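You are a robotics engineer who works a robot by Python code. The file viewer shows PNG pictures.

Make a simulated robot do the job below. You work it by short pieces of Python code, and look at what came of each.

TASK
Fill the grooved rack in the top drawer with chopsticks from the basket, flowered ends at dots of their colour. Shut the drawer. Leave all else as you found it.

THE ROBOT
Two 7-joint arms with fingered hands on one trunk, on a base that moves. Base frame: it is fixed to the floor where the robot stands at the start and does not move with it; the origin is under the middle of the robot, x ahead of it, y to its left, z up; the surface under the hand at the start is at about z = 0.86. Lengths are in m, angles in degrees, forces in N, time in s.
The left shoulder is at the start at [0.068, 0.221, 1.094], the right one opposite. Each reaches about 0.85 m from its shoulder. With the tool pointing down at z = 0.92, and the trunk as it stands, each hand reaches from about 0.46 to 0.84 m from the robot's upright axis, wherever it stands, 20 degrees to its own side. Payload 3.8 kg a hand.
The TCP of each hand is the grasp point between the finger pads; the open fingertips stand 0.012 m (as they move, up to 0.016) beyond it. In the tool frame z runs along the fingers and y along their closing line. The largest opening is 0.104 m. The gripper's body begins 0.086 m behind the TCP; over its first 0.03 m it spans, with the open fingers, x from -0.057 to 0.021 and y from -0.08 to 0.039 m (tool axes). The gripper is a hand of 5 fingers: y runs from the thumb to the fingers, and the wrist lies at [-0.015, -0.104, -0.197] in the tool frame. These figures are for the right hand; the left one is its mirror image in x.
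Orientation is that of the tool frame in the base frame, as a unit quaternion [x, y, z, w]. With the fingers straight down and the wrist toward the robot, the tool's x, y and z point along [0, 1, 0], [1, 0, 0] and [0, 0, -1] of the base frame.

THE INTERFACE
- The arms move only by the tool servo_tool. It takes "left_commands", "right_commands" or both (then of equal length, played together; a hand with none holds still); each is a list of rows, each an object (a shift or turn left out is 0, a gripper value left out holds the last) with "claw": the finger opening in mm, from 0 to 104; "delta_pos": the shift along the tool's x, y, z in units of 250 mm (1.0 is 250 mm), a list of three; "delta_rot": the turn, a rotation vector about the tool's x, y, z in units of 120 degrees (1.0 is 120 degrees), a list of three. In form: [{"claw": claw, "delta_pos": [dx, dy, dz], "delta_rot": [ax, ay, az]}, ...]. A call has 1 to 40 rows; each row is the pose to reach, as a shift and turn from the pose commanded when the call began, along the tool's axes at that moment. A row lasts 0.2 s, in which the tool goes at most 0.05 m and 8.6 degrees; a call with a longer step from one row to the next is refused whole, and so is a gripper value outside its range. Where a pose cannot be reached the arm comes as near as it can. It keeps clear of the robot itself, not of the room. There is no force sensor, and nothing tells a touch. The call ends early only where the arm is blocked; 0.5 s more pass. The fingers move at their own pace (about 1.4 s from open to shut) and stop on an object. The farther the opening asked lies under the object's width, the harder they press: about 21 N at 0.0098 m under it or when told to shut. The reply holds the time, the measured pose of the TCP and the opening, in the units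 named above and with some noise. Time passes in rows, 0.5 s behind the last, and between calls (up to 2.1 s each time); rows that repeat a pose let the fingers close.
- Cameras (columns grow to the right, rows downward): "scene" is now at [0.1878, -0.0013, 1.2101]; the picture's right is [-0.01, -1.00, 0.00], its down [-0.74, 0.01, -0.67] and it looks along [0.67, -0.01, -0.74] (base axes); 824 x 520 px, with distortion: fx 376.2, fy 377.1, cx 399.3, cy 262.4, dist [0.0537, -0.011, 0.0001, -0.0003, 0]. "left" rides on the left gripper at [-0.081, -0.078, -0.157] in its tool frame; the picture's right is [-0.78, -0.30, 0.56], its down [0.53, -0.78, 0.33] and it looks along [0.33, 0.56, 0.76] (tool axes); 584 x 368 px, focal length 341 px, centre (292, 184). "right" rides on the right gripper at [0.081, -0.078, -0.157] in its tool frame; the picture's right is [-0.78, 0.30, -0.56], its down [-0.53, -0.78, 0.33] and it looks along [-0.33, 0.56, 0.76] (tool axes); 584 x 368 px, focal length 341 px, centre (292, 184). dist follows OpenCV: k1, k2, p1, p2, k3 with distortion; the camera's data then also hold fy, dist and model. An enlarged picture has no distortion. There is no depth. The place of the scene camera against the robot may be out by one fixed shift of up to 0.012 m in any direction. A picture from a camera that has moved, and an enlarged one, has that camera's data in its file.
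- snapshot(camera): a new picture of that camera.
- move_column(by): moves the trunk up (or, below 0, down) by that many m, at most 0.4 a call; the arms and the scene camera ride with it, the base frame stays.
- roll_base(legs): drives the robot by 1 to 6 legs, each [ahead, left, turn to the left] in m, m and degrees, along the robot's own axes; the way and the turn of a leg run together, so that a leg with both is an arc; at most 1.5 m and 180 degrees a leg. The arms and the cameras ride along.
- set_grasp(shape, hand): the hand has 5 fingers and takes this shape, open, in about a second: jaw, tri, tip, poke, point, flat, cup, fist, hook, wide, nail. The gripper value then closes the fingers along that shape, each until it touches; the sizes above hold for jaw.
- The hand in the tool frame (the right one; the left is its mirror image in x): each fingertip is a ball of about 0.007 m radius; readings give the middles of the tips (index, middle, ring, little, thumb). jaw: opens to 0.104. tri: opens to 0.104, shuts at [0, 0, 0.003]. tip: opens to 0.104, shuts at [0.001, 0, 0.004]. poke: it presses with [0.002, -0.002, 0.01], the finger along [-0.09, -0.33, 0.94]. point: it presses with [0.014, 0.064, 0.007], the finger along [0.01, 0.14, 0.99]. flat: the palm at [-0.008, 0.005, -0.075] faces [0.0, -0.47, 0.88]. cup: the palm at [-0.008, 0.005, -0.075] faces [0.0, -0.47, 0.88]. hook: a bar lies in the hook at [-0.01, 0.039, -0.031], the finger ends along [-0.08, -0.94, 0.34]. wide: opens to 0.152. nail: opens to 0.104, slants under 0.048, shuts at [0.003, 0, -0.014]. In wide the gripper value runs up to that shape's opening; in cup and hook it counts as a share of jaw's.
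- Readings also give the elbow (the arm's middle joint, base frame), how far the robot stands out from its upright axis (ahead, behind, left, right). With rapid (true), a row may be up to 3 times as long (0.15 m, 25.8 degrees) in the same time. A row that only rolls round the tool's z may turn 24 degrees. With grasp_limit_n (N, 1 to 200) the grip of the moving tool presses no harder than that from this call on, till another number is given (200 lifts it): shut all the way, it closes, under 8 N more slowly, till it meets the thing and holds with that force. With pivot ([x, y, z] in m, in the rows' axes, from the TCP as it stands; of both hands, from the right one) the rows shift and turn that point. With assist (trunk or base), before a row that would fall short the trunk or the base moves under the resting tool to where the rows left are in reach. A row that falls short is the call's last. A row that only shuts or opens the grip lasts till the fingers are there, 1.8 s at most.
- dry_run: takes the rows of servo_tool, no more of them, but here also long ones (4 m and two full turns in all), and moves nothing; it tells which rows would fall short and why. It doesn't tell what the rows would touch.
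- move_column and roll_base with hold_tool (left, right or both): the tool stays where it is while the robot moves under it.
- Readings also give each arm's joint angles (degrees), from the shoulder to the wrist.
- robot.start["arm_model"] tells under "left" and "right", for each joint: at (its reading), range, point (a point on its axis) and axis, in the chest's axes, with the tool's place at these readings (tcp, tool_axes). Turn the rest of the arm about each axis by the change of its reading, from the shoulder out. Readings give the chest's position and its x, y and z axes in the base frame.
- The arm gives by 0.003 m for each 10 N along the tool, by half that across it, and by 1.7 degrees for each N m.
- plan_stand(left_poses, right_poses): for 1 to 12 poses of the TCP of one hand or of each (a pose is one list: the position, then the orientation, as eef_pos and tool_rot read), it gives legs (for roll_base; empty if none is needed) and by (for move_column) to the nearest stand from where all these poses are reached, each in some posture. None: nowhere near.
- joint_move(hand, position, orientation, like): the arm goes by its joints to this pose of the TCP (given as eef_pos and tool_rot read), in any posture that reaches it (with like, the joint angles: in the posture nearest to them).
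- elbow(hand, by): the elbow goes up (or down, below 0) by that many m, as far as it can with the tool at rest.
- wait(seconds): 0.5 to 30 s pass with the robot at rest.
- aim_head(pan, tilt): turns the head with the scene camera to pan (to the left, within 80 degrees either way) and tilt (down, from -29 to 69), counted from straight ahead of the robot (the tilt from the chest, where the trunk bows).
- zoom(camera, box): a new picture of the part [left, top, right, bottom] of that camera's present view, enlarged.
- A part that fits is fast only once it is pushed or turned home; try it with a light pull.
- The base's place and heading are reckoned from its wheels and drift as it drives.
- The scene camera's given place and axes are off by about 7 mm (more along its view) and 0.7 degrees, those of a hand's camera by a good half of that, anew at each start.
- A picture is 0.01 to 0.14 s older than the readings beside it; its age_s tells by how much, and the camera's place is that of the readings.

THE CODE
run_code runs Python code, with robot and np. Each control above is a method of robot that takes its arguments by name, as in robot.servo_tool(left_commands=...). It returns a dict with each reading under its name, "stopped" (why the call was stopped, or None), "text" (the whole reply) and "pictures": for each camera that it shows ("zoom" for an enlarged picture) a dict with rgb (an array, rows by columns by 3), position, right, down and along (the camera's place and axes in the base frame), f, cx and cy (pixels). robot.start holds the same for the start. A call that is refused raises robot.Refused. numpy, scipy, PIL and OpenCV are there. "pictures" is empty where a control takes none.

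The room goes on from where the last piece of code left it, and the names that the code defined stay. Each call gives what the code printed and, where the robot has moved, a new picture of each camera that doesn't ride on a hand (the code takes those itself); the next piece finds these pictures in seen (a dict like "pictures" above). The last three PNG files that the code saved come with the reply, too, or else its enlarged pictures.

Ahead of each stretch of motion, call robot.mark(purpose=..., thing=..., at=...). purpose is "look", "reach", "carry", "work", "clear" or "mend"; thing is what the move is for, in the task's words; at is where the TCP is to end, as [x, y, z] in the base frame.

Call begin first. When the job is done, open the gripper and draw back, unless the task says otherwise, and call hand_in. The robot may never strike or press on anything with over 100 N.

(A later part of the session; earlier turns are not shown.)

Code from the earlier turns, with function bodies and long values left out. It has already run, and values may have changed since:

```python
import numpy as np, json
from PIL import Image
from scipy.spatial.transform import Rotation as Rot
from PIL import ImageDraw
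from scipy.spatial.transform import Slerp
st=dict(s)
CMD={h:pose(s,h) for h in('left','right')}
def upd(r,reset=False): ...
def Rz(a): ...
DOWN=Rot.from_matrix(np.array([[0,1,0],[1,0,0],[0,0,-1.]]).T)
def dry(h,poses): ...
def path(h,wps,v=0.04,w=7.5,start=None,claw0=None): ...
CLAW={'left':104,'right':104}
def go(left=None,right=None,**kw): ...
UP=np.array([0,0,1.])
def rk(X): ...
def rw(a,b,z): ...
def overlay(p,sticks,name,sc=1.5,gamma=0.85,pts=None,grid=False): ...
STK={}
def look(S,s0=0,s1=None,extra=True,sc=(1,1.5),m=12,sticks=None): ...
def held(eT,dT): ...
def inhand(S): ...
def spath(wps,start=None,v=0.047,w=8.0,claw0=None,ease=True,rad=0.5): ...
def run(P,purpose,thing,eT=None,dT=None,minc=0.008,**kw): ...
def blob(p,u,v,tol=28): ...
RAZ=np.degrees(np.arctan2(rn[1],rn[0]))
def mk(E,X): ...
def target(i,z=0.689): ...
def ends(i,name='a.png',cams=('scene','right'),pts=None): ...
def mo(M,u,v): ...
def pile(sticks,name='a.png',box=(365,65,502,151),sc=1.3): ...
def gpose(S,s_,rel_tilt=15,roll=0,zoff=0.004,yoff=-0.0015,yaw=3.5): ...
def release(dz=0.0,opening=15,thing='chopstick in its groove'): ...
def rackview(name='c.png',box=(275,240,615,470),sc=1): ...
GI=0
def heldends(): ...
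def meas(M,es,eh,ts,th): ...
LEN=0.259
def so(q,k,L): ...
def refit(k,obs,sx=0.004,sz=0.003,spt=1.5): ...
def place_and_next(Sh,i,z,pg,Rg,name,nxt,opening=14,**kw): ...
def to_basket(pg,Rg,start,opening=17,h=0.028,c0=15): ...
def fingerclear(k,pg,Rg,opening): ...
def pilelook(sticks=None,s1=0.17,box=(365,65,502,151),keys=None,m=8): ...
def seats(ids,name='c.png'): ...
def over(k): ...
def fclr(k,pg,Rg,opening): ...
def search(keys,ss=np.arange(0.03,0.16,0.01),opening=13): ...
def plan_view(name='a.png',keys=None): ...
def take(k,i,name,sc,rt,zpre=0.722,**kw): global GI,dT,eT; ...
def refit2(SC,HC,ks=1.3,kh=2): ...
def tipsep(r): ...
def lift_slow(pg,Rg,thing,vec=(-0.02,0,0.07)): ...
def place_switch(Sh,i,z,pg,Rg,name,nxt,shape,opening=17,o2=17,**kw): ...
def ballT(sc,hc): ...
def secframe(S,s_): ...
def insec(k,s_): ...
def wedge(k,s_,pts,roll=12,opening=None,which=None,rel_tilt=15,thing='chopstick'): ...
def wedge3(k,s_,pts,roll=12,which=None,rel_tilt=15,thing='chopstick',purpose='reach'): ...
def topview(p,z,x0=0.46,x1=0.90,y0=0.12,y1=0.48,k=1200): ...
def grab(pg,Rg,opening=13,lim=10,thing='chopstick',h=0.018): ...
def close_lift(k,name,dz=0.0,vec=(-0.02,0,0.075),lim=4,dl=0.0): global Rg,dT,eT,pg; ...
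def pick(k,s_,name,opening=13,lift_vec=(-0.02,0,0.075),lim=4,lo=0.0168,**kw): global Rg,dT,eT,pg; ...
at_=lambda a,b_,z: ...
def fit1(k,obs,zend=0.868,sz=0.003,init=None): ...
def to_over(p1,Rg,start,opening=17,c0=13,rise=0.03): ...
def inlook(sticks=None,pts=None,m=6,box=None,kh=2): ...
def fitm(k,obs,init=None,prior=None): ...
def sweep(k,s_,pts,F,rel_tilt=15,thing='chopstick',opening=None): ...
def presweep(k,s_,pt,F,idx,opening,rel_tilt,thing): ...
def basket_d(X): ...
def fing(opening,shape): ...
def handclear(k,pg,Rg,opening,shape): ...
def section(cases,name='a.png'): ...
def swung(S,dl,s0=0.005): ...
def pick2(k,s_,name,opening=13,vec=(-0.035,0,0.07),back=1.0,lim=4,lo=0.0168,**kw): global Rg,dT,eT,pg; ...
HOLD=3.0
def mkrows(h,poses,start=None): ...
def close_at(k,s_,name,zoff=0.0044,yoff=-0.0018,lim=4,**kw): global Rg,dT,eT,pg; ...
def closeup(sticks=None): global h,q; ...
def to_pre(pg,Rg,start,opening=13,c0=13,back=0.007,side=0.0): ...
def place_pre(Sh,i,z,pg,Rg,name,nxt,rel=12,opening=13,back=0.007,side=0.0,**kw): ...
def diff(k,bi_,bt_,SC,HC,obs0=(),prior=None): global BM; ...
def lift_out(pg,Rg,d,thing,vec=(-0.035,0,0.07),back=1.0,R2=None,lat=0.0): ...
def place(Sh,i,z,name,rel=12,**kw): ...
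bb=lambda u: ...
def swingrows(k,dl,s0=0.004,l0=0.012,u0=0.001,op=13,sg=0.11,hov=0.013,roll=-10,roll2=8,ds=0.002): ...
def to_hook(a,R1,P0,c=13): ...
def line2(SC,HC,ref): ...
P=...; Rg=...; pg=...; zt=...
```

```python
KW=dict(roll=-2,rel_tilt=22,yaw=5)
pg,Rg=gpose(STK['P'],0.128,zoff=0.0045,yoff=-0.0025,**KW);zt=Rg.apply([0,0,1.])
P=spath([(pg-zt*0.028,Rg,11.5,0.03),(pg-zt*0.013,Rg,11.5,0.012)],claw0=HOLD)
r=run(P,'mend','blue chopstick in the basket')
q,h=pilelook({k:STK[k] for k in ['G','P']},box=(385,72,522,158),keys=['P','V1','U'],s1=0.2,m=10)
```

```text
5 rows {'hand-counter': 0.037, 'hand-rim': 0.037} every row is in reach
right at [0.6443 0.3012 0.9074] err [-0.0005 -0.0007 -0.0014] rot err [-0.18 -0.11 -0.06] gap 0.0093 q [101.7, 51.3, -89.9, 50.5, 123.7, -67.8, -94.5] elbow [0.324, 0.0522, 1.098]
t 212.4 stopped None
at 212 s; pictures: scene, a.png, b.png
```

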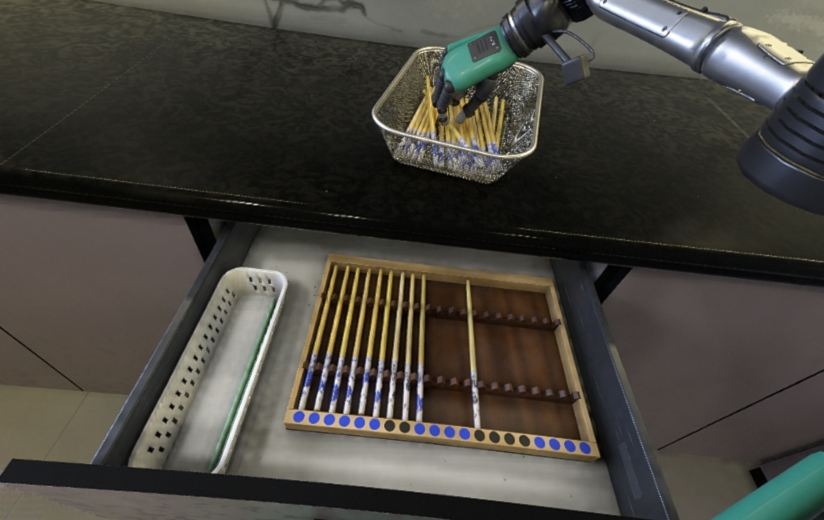

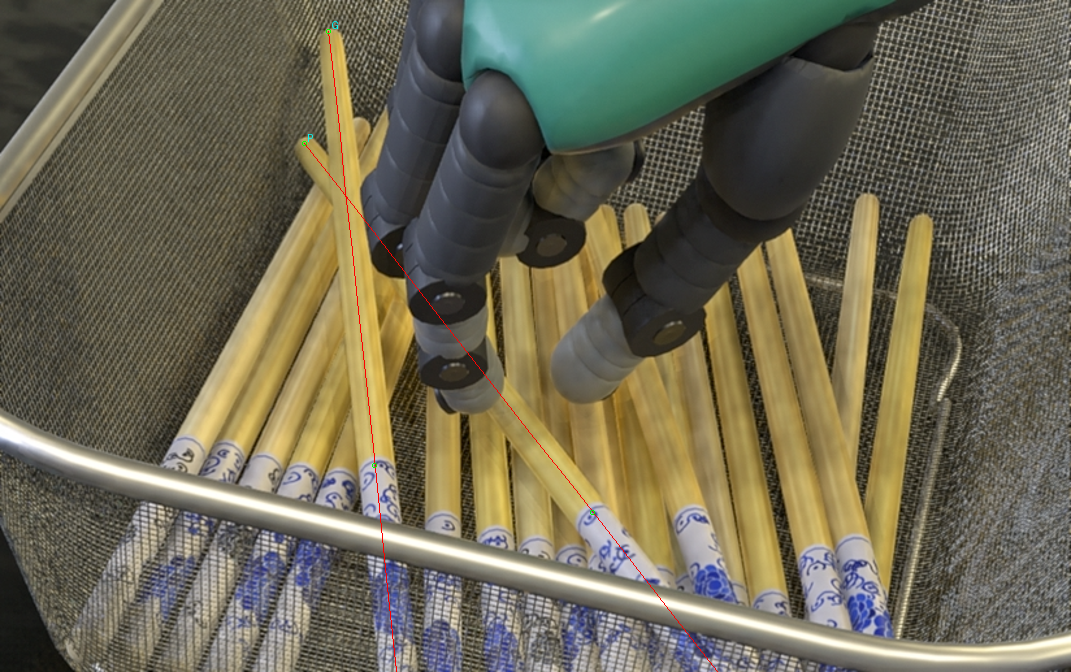

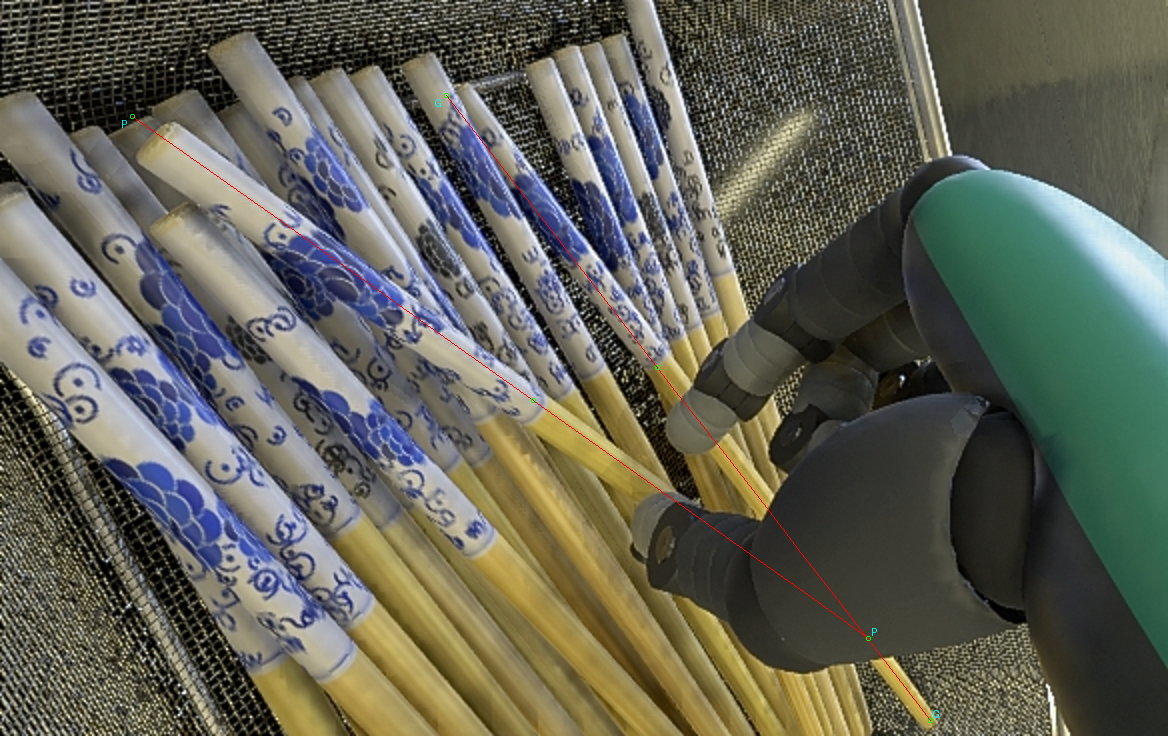

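```python
qB,hB=q,h
obs0=so(q,1.3,[('s',595,516),('t',305,145)])+so(h,2,[('e',157,143),('s',536,413)])
fitm('P',obs0)
refit2({'G':[('t',332,35),('s',377,471),('o',360,280)]},{'G':[('s',661,361),('t',930,720),('o',560,225)]})
closeup({k:STK[k] for k in ['P','V1']})
```

```text
P end [0.54   0.2471 0.8934] az 25.2 pitch -1.1 L 0.2590 cost 1.1 tip [0.7743 0.3573 0.8883]
G end [0.5504 0.3156 0.8772] az 8.8 pitch 5.8 L 0.2590 cost 1.8 tip [0.8051 0.3548 0.9032]
at 212 s; pictures: a.png, b.png
```

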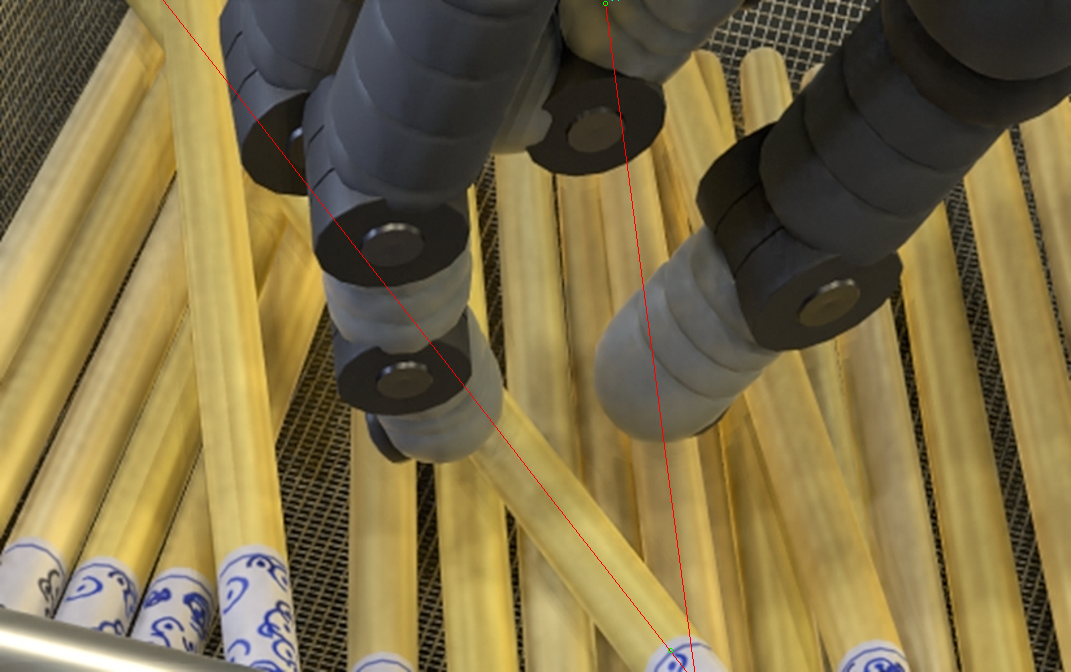

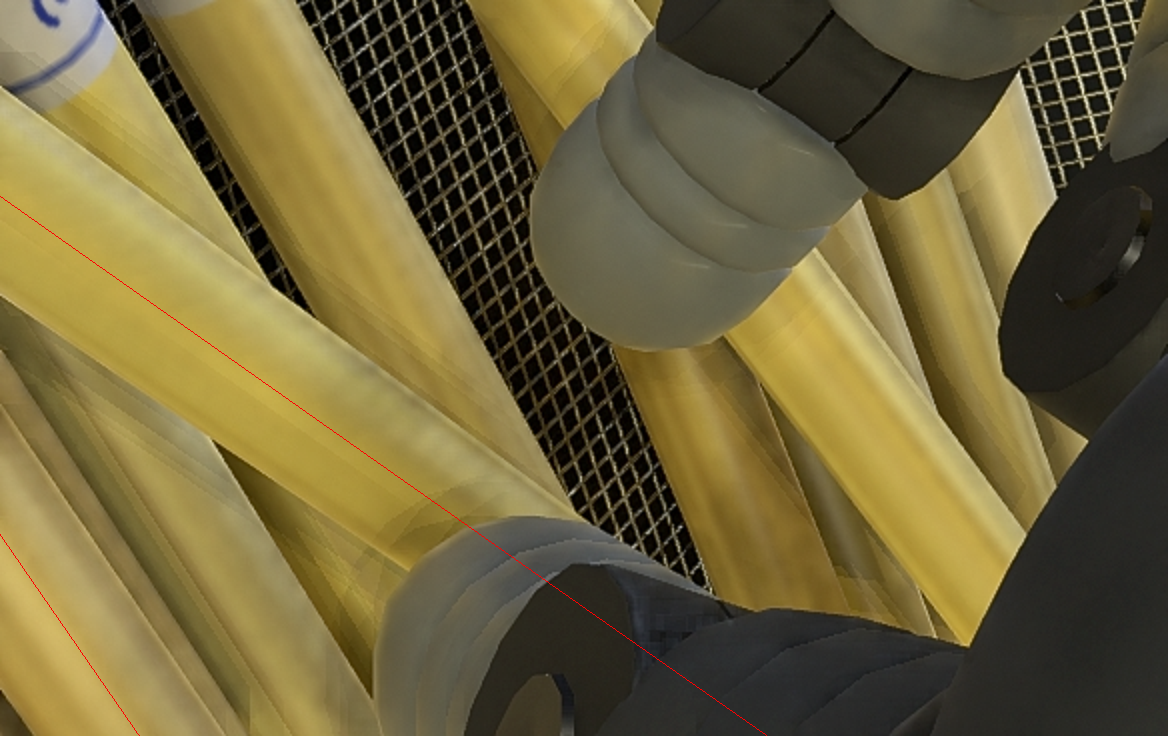

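```python
diff('P',((440,400),(666,216)),((661,376),(508,652)),[(625,600),(530,480)],[(0,191),(200,329),(400,471)],obs0)
for k,SC,HC in(('V1',[(673,500),(685,600),(628,200)],[(0,545),(130,720)]),('U',[(384,640),(384,480)],[(225,30),(440,390)]),('X',[(528,200),(545,400)],[(130,430),(310,700)])):
    S=line2(SC,HC,STK[k]);X0,l,u=secframe(STK['P'],0.128);t=((X0-S['e'])@STK['P']['d'])/(S['d']@STK['P']['d']);X=S['e']+S['d']*t
    print(k,round(S['az'],1),round(S['pt'],1),round((X-X0)@l*1000,1),round((X-X0)@u*1000,1))
print(insec('P',0.128),st['right_fingertips'][0],st['right_fingertips'][4])
```

```text
[0.6421 0.3116 0.9031] [0.0008, 0.0008] tool [0.0011 0.0102 0.0053]
[0.6502 0.2881 0.9049] [0.0003, 0.0003] tool [ 0.0014 -0.0146  0.0042]
P end [0.5398 0.2474 0.893 ] az 25.2 pitch -1.0 L 0.2590 cost 1.7 tip [0.7742 0.3576 0.8883]
in tool: dir [-0.9241  0.0841  0.3728] yaw 5.2 tilt 21.9 grip at 0.1179 nearest [ 0.0065 -0.0039  0.0169]
mid [ 0.0013 -0.0022  0.0047] stick-mid [ 0.0048 -0.0017  0.0123] 0.1183
V1 6.0 0.6 -20.7 -6.3
U 3.6 0.7 13.0 -12.0
X 4.9 -0.0 -7.8 -11.0
{'G': (np.float64(30.8), np.float64(-4.1)), 'U': (np.float64(15.7), np.float64(-12.2)), 'W': (np.float64(2.1), np.float64(-13.1)), 'Q': (np.float64(-36.8), np.float64(-6.4)), 'X': (np.float64(-8.0), np.float64(-13.7)), 'L5': (np.float64(37.8), np.float64(-13.7)), 'V2': (np.float64(-33.7), np.float64(-11.2)), 'V1': (np.float64(-21.0), np.float64(-6.7))} [0.0014, 0.0114, 0.0036] [-0.0004, -0.0138, 0.0034]
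at 212 s; pictures: none, as the robot has not moved
```

```python
r=close_at('P',0.128,'blue chopstick',zoff=0.0041,yoff=-0.003,**KW)
closeup({'P':STK['P']})
```

```text
right at [0.6522 0.305  0.8921] err [-0.001   0.0007 -0.0023] rot err [-0.19 -0.08  0.11] gap 0.0073 q [99.7, 48.5, -89.1, 45.5, 124.2, -67.9, -97.2] elbow [0.3268, 0.0703, 1.0934]
t 214.1 stopped None
sep 0.0192 [0.0007, 0.009, 0.0036] [-0.0002, -0.0101, 0.0019]
at 214 s; pictures: scene, a.png, b.png
```

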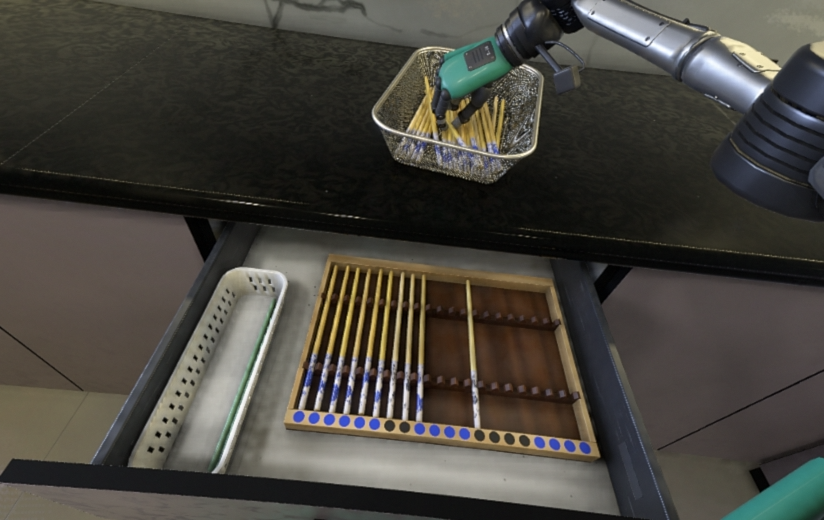

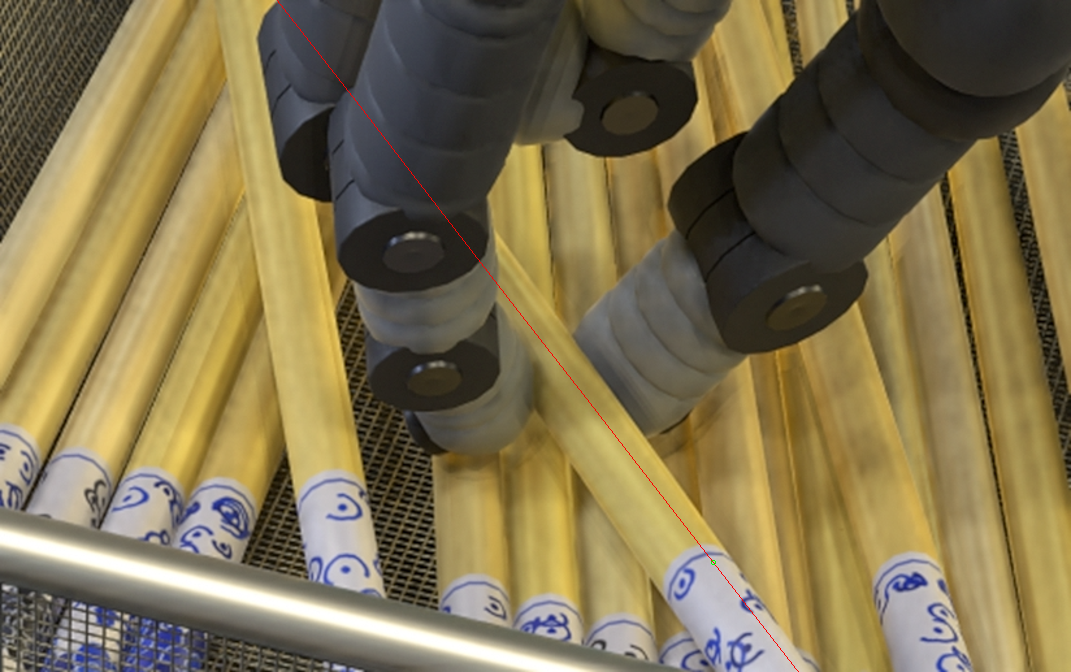

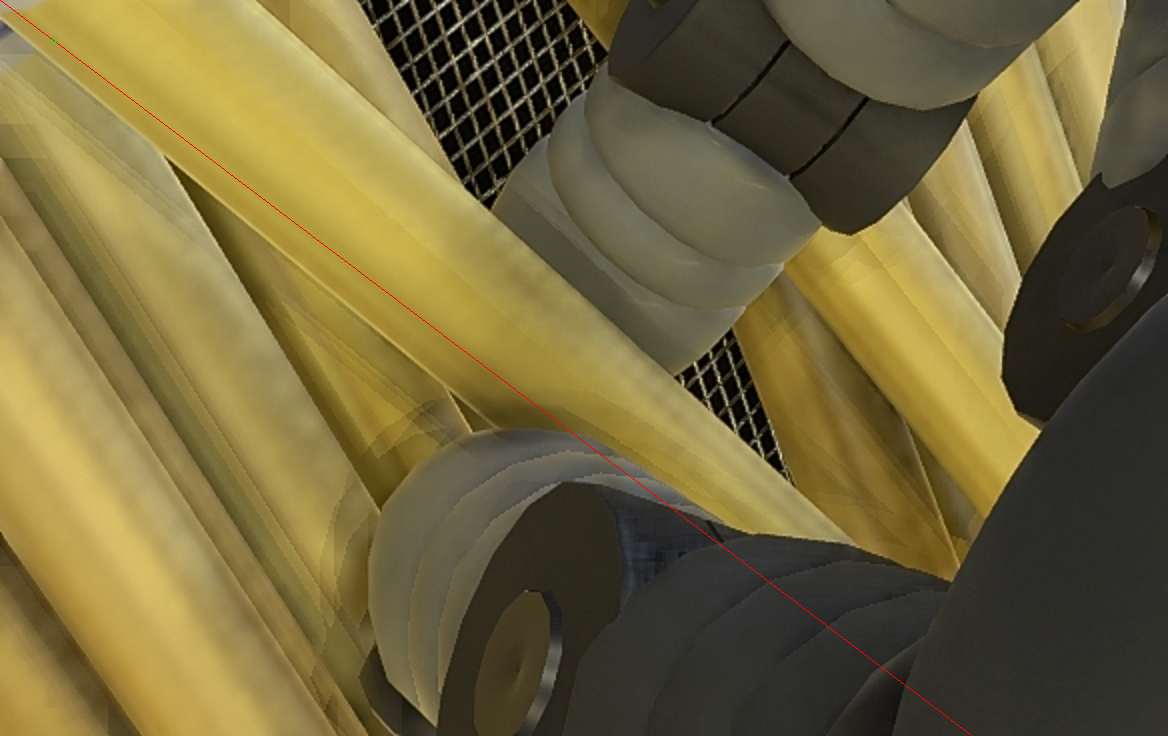

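```python
S=line2([(690,565),(605,455)],[(160,40),(330,185),(500,325)],STK['P']);print(S['az'],S['pt']);eT,dT=inhand(S)
d=STK['P']['d'];_,l,u=secframe(STK['P'],0.1)
P=[(pg-d*b+UP*z-l*r_,Rz(-y_)*Rg,0) for b,z,r_,y_ in((0.005,0.002,0,0),(0.012,0.004,0,2),(0.019,0.007,0.002,5),(0.024,0.014,0.005,8),(0.027,0.027,0.006,11))]
top=pg+np.array([-0.045,-0.012,0.095])
P+=path('right',[(top,Rz(-20)*Rg,0)],start=P[-1][:2],claw0=0,v=0.025)
for p,R,c in P:
    E=p+R.apply(eT);print(np.round(E,3),round(float(basket_d(E[None])[0])*1000))
print(dry('right',P).split('\n')[0])
```

```text
24.063090933586142 -2.3271585125293415
in tool: dir [-0.9161  0.0686  0.3949] yaw 4.3 tilt 23.3 grip at 0.1265 nearest [ 0.0017 -0.0009  0.004 ]
[0.533 0.25  0.897] 17
[0.525 0.251 0.899] 10
[0.518 0.252 0.903] 4
[0.512 0.254 0.91 ] 1
[0.508 0.258 0.923] 2
[0.499 0.266 0.945] 0
[0.49  0.274 0.968] 20
[0.482 0.282 0.99 ] 44
every row is in reach
at 214 s; pictures: scene
```

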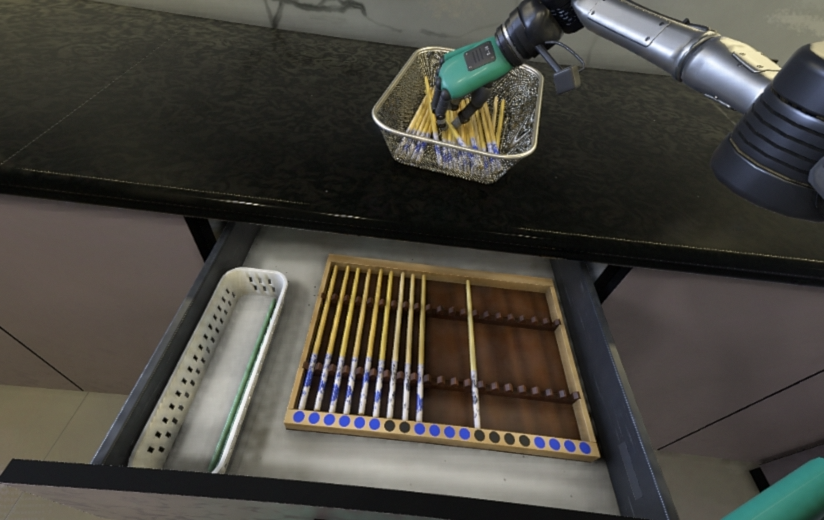

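```python
P=[(pg-d*b+UP*z-l*r_,Rz(-y_)*Rg,0) for b,z,r_,y_ in((0.003,0.002,0,0.5),(0.006,0.0045,0,3),(0.008,0.007,0.002,6),(0.009,0.013,0.004,9),(0.009,0.026,0.005,12))]
top=pg+np.array([-0.012,-0.010,0.095])
P+=path('right',[(top,Rz(-20)*Rg,0)],start=P[-1][:2],claw0=0,v=0.025)
print([round(float(basket_d((p+R.apply(eT))[None])[0])*1000) for p,R,c in P],dry('right',P).split('\n')[0])
robot.mark(purpose='carry',thing='blue chopstick',at=[float(v) for v in top])
r=go(right=P);print('sep',round(tipsep(r),4));V=look(held(eT,dT))
```

```text
[18, 14, 11, 11, 14, 19, 26, 45] every row is in reach
right at [0.64   0.293  0.9896] err [-0.0012 -0.0013  0.0002] rot err [ 0.13 -0.18  0.25] gap 0.0072 q [114.1, 58.2, -94.5, 65.8, 111.5, -62.3, -62.6] elbow [0.3091, 0.0146, 1.1326]
t 216.2 stopped None
sep 0.0192
at 216 s; pictures: scene, a.png, b.png
```

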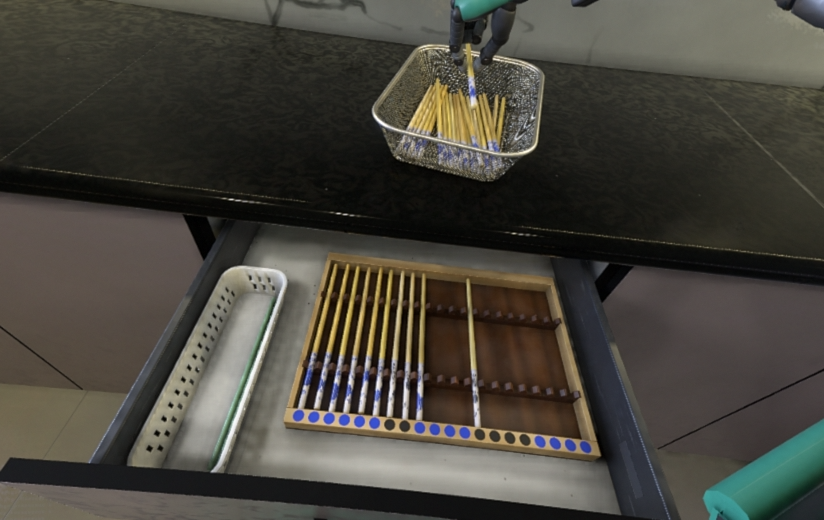

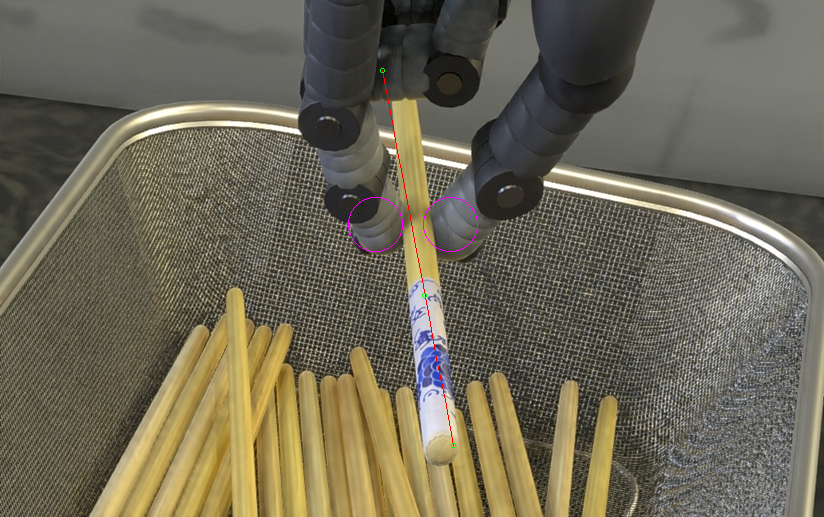

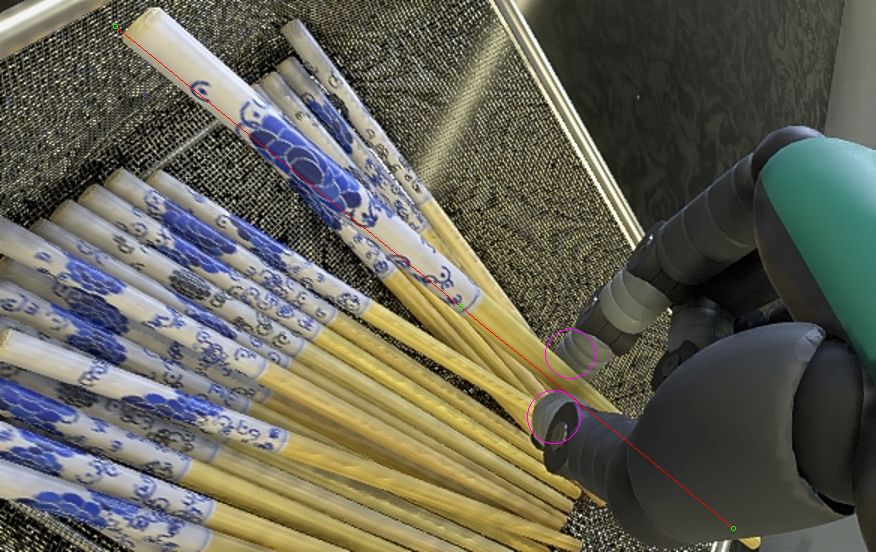

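```python
qC,hC=V['scene'],V['right']
r=take('P',9,'blue chopstick',[('e',440,449),('s',424,288),('o',404,105)],[('e',141,24),('s',472,300),('t',755,543)],roll=8,rollmid=6,dip=6)
if r: print('sep',round(tipsep(r),4))
```

```text
P end [0.5149 0.2859 0.9887] az 2.9 pitch 0.2 L 0.2590 cost 3.6 tip [0.7736 0.2988 0.9897]
in tool: dir [-0.9338  0.0464  0.3548] yaw 2.8 tilt 20.8 grip at 0.1265 nearest [ 0.     -0.0021  0.0003]
16 rows {'hand-rim': 0.033, 'stick-counter': 0.019, 'stick-rim': 0.018} every row is in reach
right at [0.358  0.2758 0.7207] err [-0.0001 -0.0001 -0.0019] rot err [-0.28  0.02  0.1 ] gap 0.007 q [88.0, 90.5, -116.4, 127.0, 42.7, -11.3, -3.5] elbow [0.2079, -0.1122, 1.0765]
t 220.1 stopped None
sep 0.0192
at 220 s; pictures: scene
```

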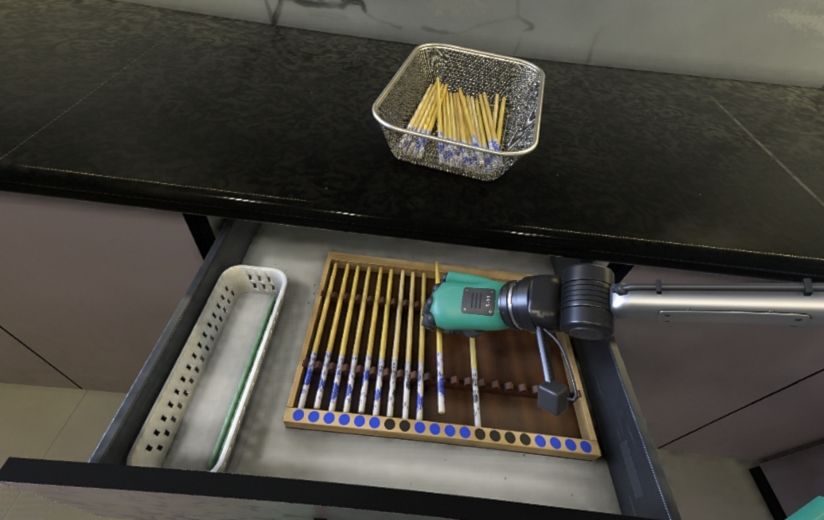

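```python
M=ends(GI,pts=heldends());q=pile({},'b.png',box=(385,70,522,156))
```

```text
at 220 s; pictures: a.png, b.png
```

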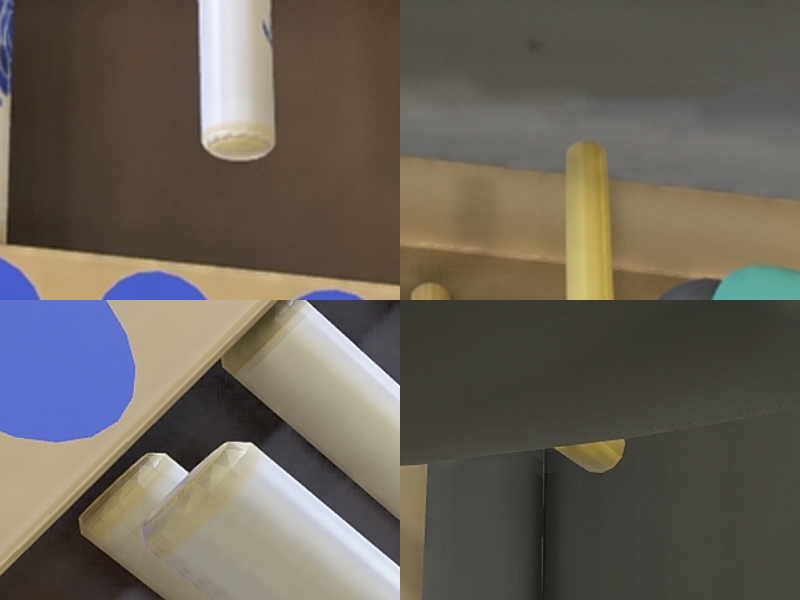

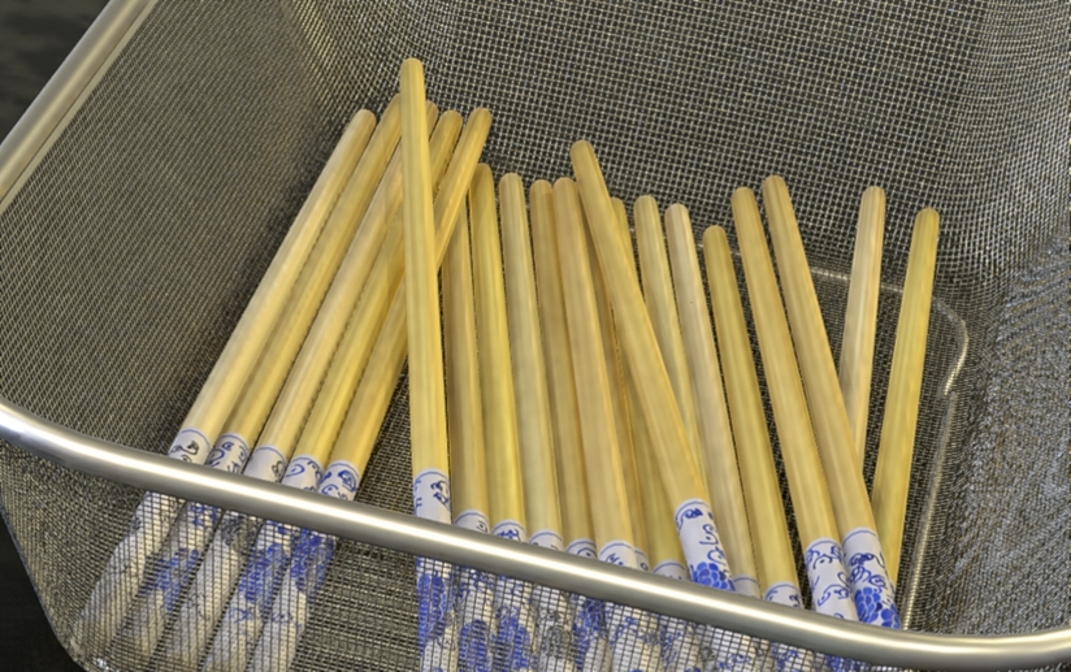

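```python
Sh=meas(M,(238,143),(190,490),(586,150),(610,451))
SCN={'L1':[('t',364,116),('s',190,441)],'L2':[('s',230,446),('o',380,140)],'L3':[('t',428,107),('s',267,459)],'L4':[('t',451,117),('s',304,468)],'L5':[('t',481,114),('s',342,473)],
'G':[('t',412,64),('s',431,481)],'U':[('o',458,300),('s',471,523)],'W':[('t',482,170),('s',509,533)],'X':[('t',511,179),('s',546,544)],'H':[('t',541,186),('s',581,552)],'V1':[('t',565,184),('s',617,553)],
'Q':[('t',582,146),('s',694,512)],'V2':[('t',614,204),('s',669,574)],'V3':[('t',646,201),('o',665,320)],'V4':[('t',677,210),('s',742,588)],'V5':[('t',714,232),('s',783,595)],'R':[('t',743,194),('s',824,551)],'S':[('t',774,182),('s',861,541)],'Y':[('t',874,193),('o',853,420)],'Z':[('t',927,215),('o',888,520)]}
HB={'V1':[('e',231,44),('s',487,412),('o',680,680)],'Q':[('e',174,217),('s',481,546),('o',660,735)],'V5':[('e',15,103),('s',346,527),('o',500,720)],'V4':[('e',85,135),('s',390,518)],'R':[('e',5,195),('s',358,616),('o',450,715)],'S':[('s',338,670),('o',100,410)],'Z':[('s',267,664),('o',305,730)],'V2':[('e',172,99),('s',445,462)],
'L1':[('s',721,272),('o',645,10)],'L2':[('e',614,40),('s',710,313)],'L3':[('e',591,48),('s',692,326)],'L4':[('e',567,51),('s',675,336)],'L5':[('e',540,65),('o',600,230)],'H':[('e',297,83)],'V3':[('e',130,127)]}
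HC_={'G':[('e',155,178),('s',368,306),('o',520,405)],'U':[('e',115,177),('s',333,318)],'W':[('e',88,195),('s',316,333)],'X':[('e',62,210),('s',298,349)],'H':[('e',38,228),('s',285,363)],'V1':[('s',262,372)],'Q':[('e',5,343),('s',284,441)]}
for k in SCN:
    o=so(q,1.3,SCN[k])+so(hB,2,HB.get(k,[]))+so(hC,1.5,HC_.get(k,[]))
    pr={'Y':lambda e,d:[(e[2]-0.875)/0.004,(e[0]-0.54)/0.004,(d[2]-0.02)/0.02]}.get(k)
    fitm(k,o,init=STK.get(k,STK['X']),prior=pr)
overlay(q,STK,'a.png',1.3);overlay(hB,STK,'b.png',2)
```

```text
end [ 0.0114 -0.1829  0.7235] 0.0 tip [ 0.2709 -0.1779  0.7217] 0.0012 L 0.2595 fit [ 0.0112 -0.1828  0.7233] [ 0.2702 -0.178   0.7227] cost 3.6 groove b -0.1792
L1 end [0.546  0.3806 0.8856] az -8.0 pitch -0.6 L 0.2590 cost 1.7 tip [0.8025 0.3446 0.883 ]
L2 end [0.5575 0.3726 0.8779] az -7.9 pitch 1.0 L 0.2590 cost 2.1 tip [0.814  0.337  0.8826]
L3 end [0.5567 0.364  0.8762] az -7.7 pitch 1.6 L 0.2590 cost 2.5 tip [0.8132 0.3292 0.8833]
L4 end [0.5547 0.3548 0.8764] az -7.0 pitch 1.3 L 0.2590 cost 2.0 tip [0.8117 0.3231 0.8825]
L5 end [0.5555 0.3458 0.8732] az -6.7 pitch 2.4 L 0.2590 cost 1.8 tip [0.8125 0.3157 0.8839]
G end [0.5521 0.3098 0.8767] az 5.5 pitch 4.0 L 0.2590 cost 5.0 tip [0.8093 0.3347 0.8946]
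U end [0.5435 0.3014 0.8809] az 4.4 pitch -1.6 L 0.2590 cost 1.5 tip [0.8016 0.3212 0.8736]
W end [0.5418 0.293  0.8798] az 4.6 pitch -0.9 L 0.2590 cost 1.9 tip [0.7999 0.3136 0.8756]
X end [0.5398 0.285  0.8801] az 4.6 pitch -1.0 L 0.2590 cost 2.2 tip [0.7979 0.3059 0.8753]
H end [0.5386 0.2781 0.8825] az 4.5 pitch -1.6 L 0.2590 cost 5.5 tip [0.7967 0.2984 0.8752]
V1 end [0.5291 0.2697 0.8862] az 5.3 pitch -1.0 L 0.2590 cost 4.5 tip [0.7869 0.2938 0.8816]
Q end [0.5507 0.2484 0.8843] az 9.2 pitch -0.4 L 0.2590 cost 6.1 tip [0.8064 0.2898 0.8826]
V2 end [0.5337 0.2589 0.8813] az 4.6 pitch -1.2 L 0.2590 cost 3.3 tip [0.7917 0.2799 0.8759]
V3 end [0.536  0.2508 0.8815] az 4.7 pitch -1.0 L 0.2590 cost 0.0 tip [0.7941 0.272  0.8768]
V4 end [0.5342 0.2443 0.8812] az 4.3 pitch -1.0 L 0.2590 cost 4.5 tip [0.7924 0.2639 0.8764]
V5 end [0.528  0.2372 0.8859] az 3.7 pitch -2.4 L 0.2590 cost 3.6 tip [0.7862 0.254  0.8751]
R end [0.5388 0.2282 0.8898] az 4.4 pitch -2.0 L 0.2590 cost 2.5 tip [0.7969 0.2481 0.8808]
S end [0.5419 0.2198 0.8901] az 4.8 pitch -1.4 L 0.2590 cost 1.0 tip [0.8    0.2412 0.8836]
Y end [0.5408 0.2348 0.8769] az -4.0 pitch 1.8 L 0.2590 cost 0.3 tip [0.799  0.2166 0.8852]
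Z end [0.5363 0.229  0.8779] az -5.7 pitch 1.4 L 0.2590 cost 0.1 tip [0.7939 0.2032 0.8841]
at 220 s; pictures: a.png, b.png
```

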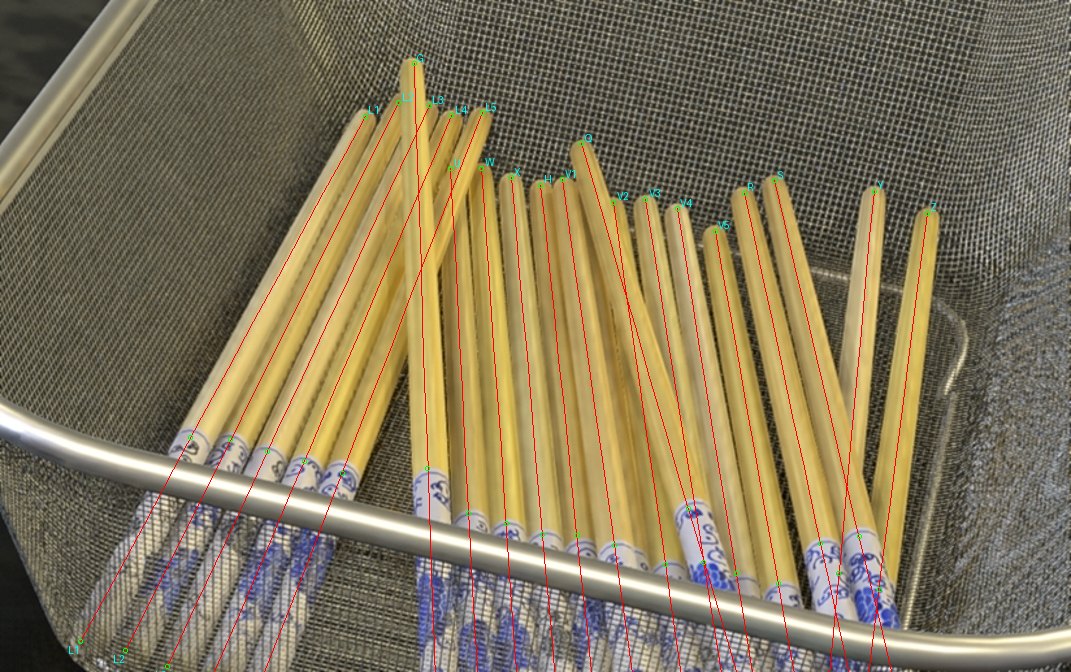

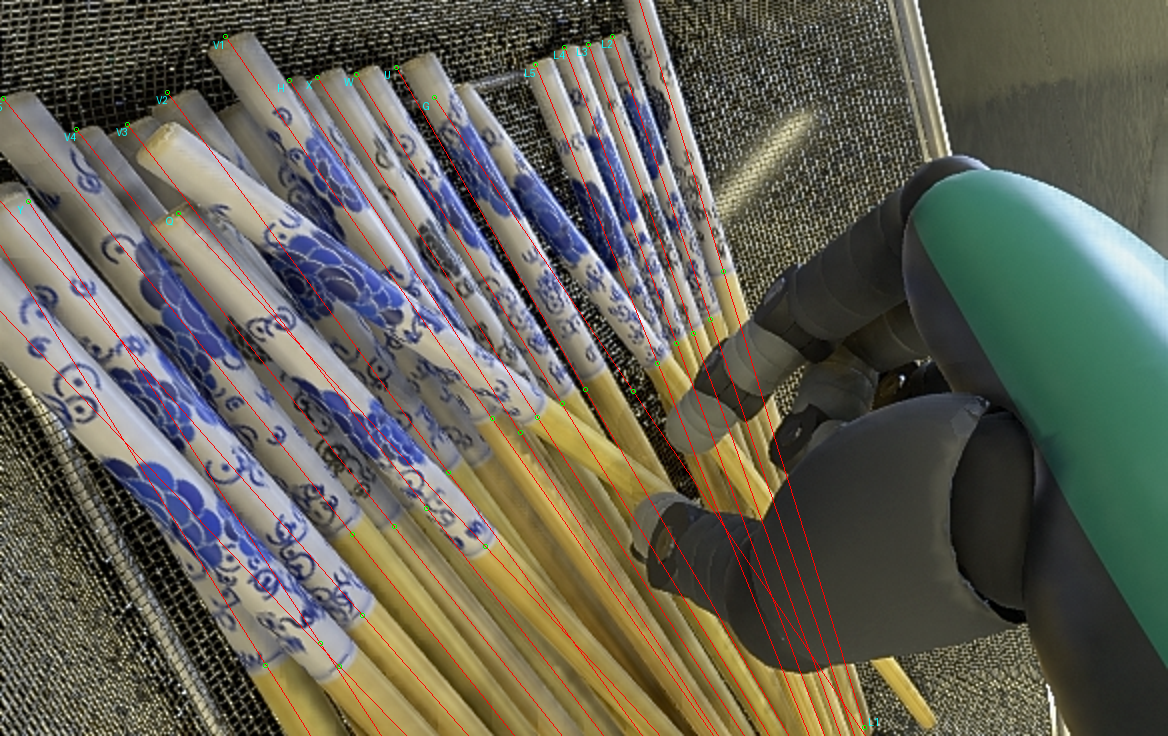

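```python
COL={k:'blue' for k in STK};COL.update({k:'black' for k in('X','V3','V4','Y','L1','L3')})
STK['H2']=mk((STK['H']['e']+STK['V2']['e'])/2+[0,-0.001,-0.001],(STK['H']['e']+STK['H']['d']*LEN+STK['V2']['e']+STK['V2']['d']*LEN)/2+[0,-0.001,0]);COL['H2']='blue'
for k,S in STK.items():
    S['pt']=np.degrees(np.arcsin(S['d'][2]));S['az']=np.degrees(np.arctan2(S['d'][1],S['d'][0]))
def xsec(xs,name='c.png'):
    K=5000;Hh=190;im=Image.new('RGB',(1150,Hh*len(xs)),'white');d=ImageDraw.Draw(im)
    for i,x in enumerate(xs):
        px=lambda y,z:(575-(y-0.29)*K,Hh*i+Hh-15-(z-0.863)*K)
        for k,S in STK.items():
            t=(x-S['e'][0])/S['d'][0]
            if 0<t<LEN:
                X=S['e']+S['d']*t;u,v=px(X[1],X[2]);r_=(0.0039-0.0013*t/LEN)*K
                d.ellipse([u-r_,v-r_,u+r_,v+r_],fill=(150,180,255) if COL[k]=='blue' else (130,130,130),outline='black');d.text((u-6,v-10),k,fill='black');d.text((u-9,v),'%d'%(t*1000),fill='red')
        for z in np.arange(0.863,0.897,0.002):
            ys=np.arange(0.17,0.41,0.0005);dd=basket_d(np.c_[np.full(len(ys),x),ys,np.full(len(ys),z)])
            for side in(ys<0.29,ys>0.29):
                u,v=px(ys[side][dd[side].argmin()],z);d.ellipse([u-1,v-1,u+1,v+1],fill='green')
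        d.line([px(0.4,0.863),px(0.18,0.863)],fill='green');d.text((3,Hh*i+3),f'x={x}',fill='black')
    im.save(name)
xsec([0.62,0.65,0.68,0.71])
```

```text
at 220 s; pictures: c.png
```

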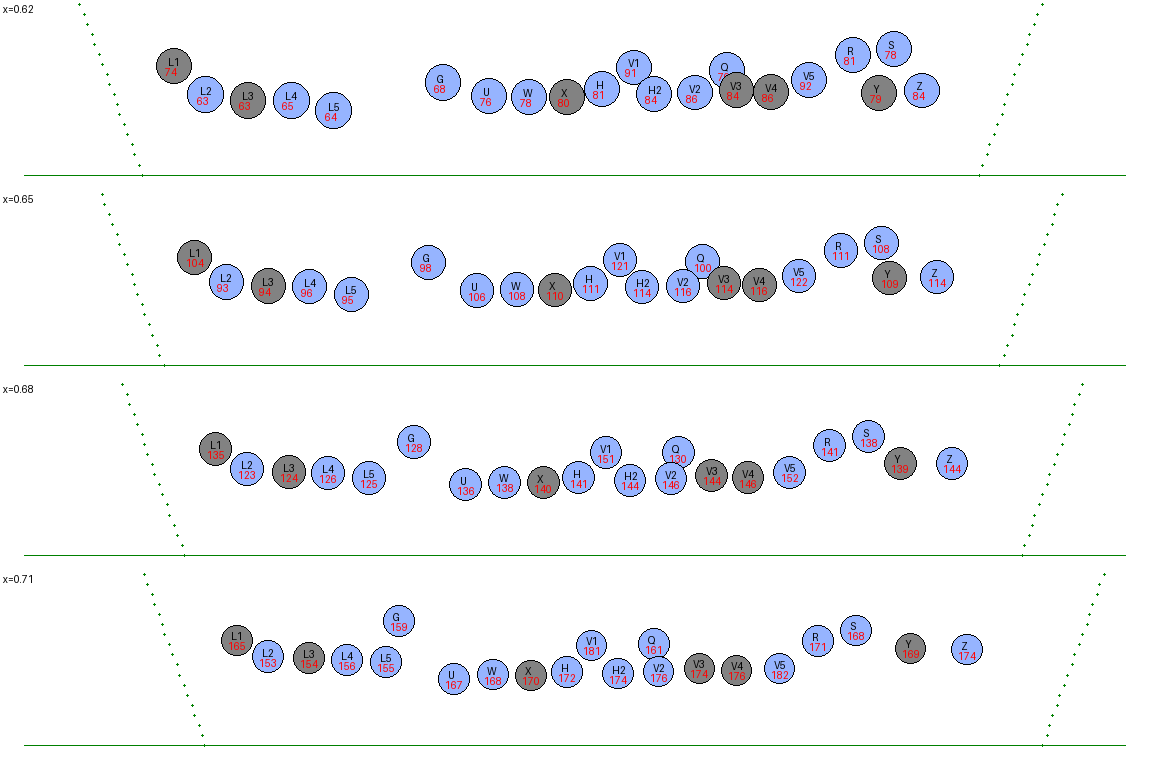

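```python
cases=[('G',0.135,dict(zoff=-0.009,yoff=-0.007,yaw=0,roll=2,rel_tilt=15),13,'nail'),('G',0.15,dict(zoff=-0.009,yoff=-0.006,yaw=0,roll=1,rel_tilt=17),13,'nail'),('G',0.165,dict(zoff=-0.0095,yoff=-0.003,yaw=0,roll=0,rel_tilt=18),13,'nail')]
section(cases,'c.png')
for k,s_,kw,op,sh in cases:
    pg_,Rg_=gpose(STK[k],s_,**kw);print(s_,dry('right',to_basket(pg_,Rg_,CMD['right'],opening=12)+[(pg_,Rg_,12)]).split('\n')[0][:150])
```

```text
G 0.135 {'W': '2.3', 'L1': '2.3', 'L2': '2.7', 'L3': '-0.3', 'L4': '0.1', 'X': '0.4', 'V1': '-0.2', 'H': '0.3', 'basket': '7(4)'}
G 0.15 {'L1': '1.8', 'L2': '2.2', 'L3': '-0.7', 'L4': '1.4', 'X': '2.2', 'V1': '0.2', 'H': '1.9', 'basket': '5(4)'}
G 0.165 {'L1': '1.5', 'L2': '2.0', 'L3': '-0.9', 'L4': '1.6', 'V1': '-0.6', 'H': '2.8', 'basket': '4(4)'}
0.135 every row is in reach
0.15 every row is in reach
0.165 right hand would fall short: row 16, 17, 18 (row 16: the arm is stretched; short by 0.016 m and 0.0 degrees; the last pose is in reach with the trunk
at 220 s; pictures: scene, c.png
```

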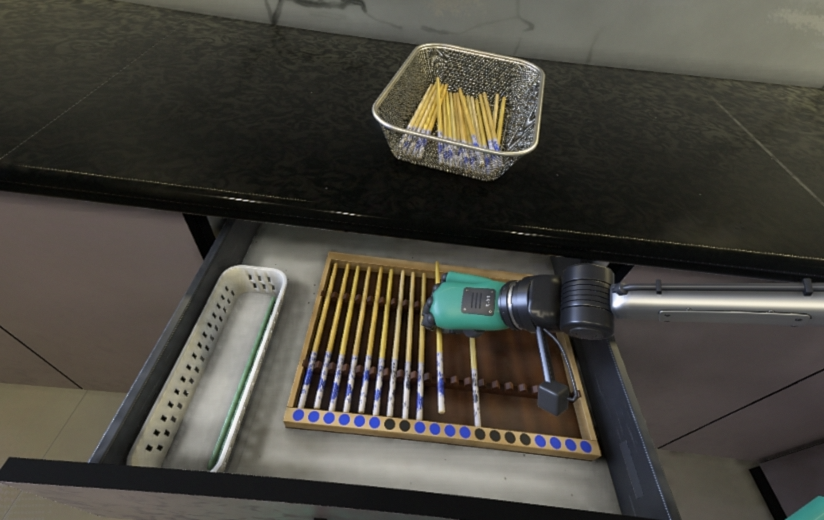

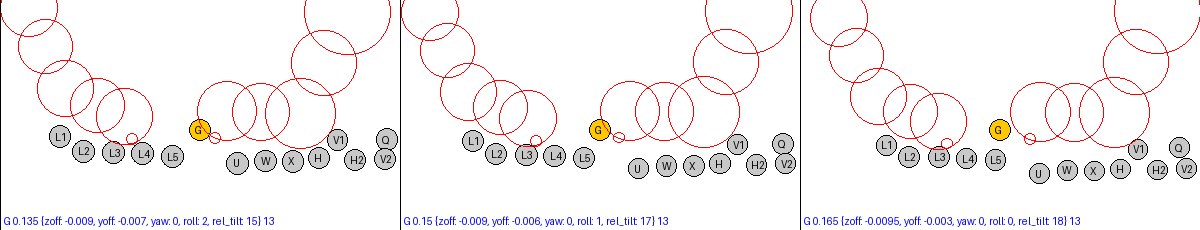

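```python
def switch_to(P0,pg,Rg,name,nxt,shape,o2=17,back=0.016):
    p,R,c=P0;q_=rk(p);g_=rk(pg);Rm=Rz(RAZ-4)*Rz(90)*DOWN;bb=lambda u:q_[1]+(g_[1]-q_[1])*u
    Rm2=Slerp([0,1],Rot.concatenate([Rm,Rg]))(0.3)
    P=[P0]+spath([(p+UP*0.035,R,c,0.035),(rw(0.115,bb(0.15),0.86),Rm,60),(rw(0.15,bb(0.35),0.93),Rm,85),(rw(0.21,bb(0.55),0.975),Rm2,104)],start=(p,R),claw0=c)
    r=run(P,'clear',name)
    if r is None: return
    robot.mark(purpose='reach',thing=nxt+' in the basket',at=[float(v) for v in pg])
    upd(robot.set_grasp(shape=shape,hand='right'));CLAW['right']=104
    zt=Rg.apply([0,0,1.]);p2=pg-zt*(back+0.02)
    P=spath([(rw(0.28,bb(0.8),1.012),Rg,60,0.035),(rw(g_[0]-0.04,bb(1),1.0),Rg,25,0.035),(p2,Rg,o2,0.03),(pg-zt*back,Rg,o2,0.015)],claw0=104)
    return run(P,'reach',nxt+' in the basket')
KW=dict(zoff=-0.009,yoff=-0.004,yaw=0,roll=1,rel_tilt=15)
pg,Rg=gpose(STK['G'],0.135,**KW)
P0=place(Sh,9,0.6982,'blue chopstick',pitch=-4,rel=12)
r=switch_to(P0,pg,Rg,'blue chopstick','blue chopstick','nail',17,0.014)
q,h=pilelook({k:STK[k] for k in ['G','V1','L3','L1']},box=(385,72,522,158),keys=['V1','L1'],s1=0.2,m=10)
seats([8,9])
```

```text
turn [-0.3  3.9 -1.1] shift [-0.0005  0.0012 -0.0248]
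right at [0.3583 0.2774 0.6969] err [ 0.0007  0.0003 -0.0011] rot err [ 0.06  0.08 -0.07] gap 0.0121 q [84.9, 86.4, -115.9, 122.4, 43.6, -9.1, -0.5] elbow [0.2259, -0.1022, 1.0703]
t 222.1 stopped None
9 rows {'hand-counter': 0.035} every row is in reach
right at [0.4296 0.299  0.9751] err [-0.0001  0.0015  0.0001] rot err [-0.   -0.06  0.05] gap 0.0875 q [110.2, 80.6, -87.0, 111.3, 110.3, -65.3, -33.3] elbow [0.2501, -0.0791, 1.1104]
t 224.4 stopped None
12 rows {'hand-counter': 0.018, 'hand-rim': 0.024} every row is in reach
right at [0.6837 0.3278 0.8905] err [-0.0004  0.0013 -0.0004] rot err [-0.11 -0.11  0.24] gap 0.0177 q [97.2, 40.5, -82.0, 34.1, 117.7, -64.1, -85.8] elbow [0.3324, 0.1076, 1.0819]
t 228.3 stopped None
at 228 s; pictures: scene, a.png, b.png, c.png
```

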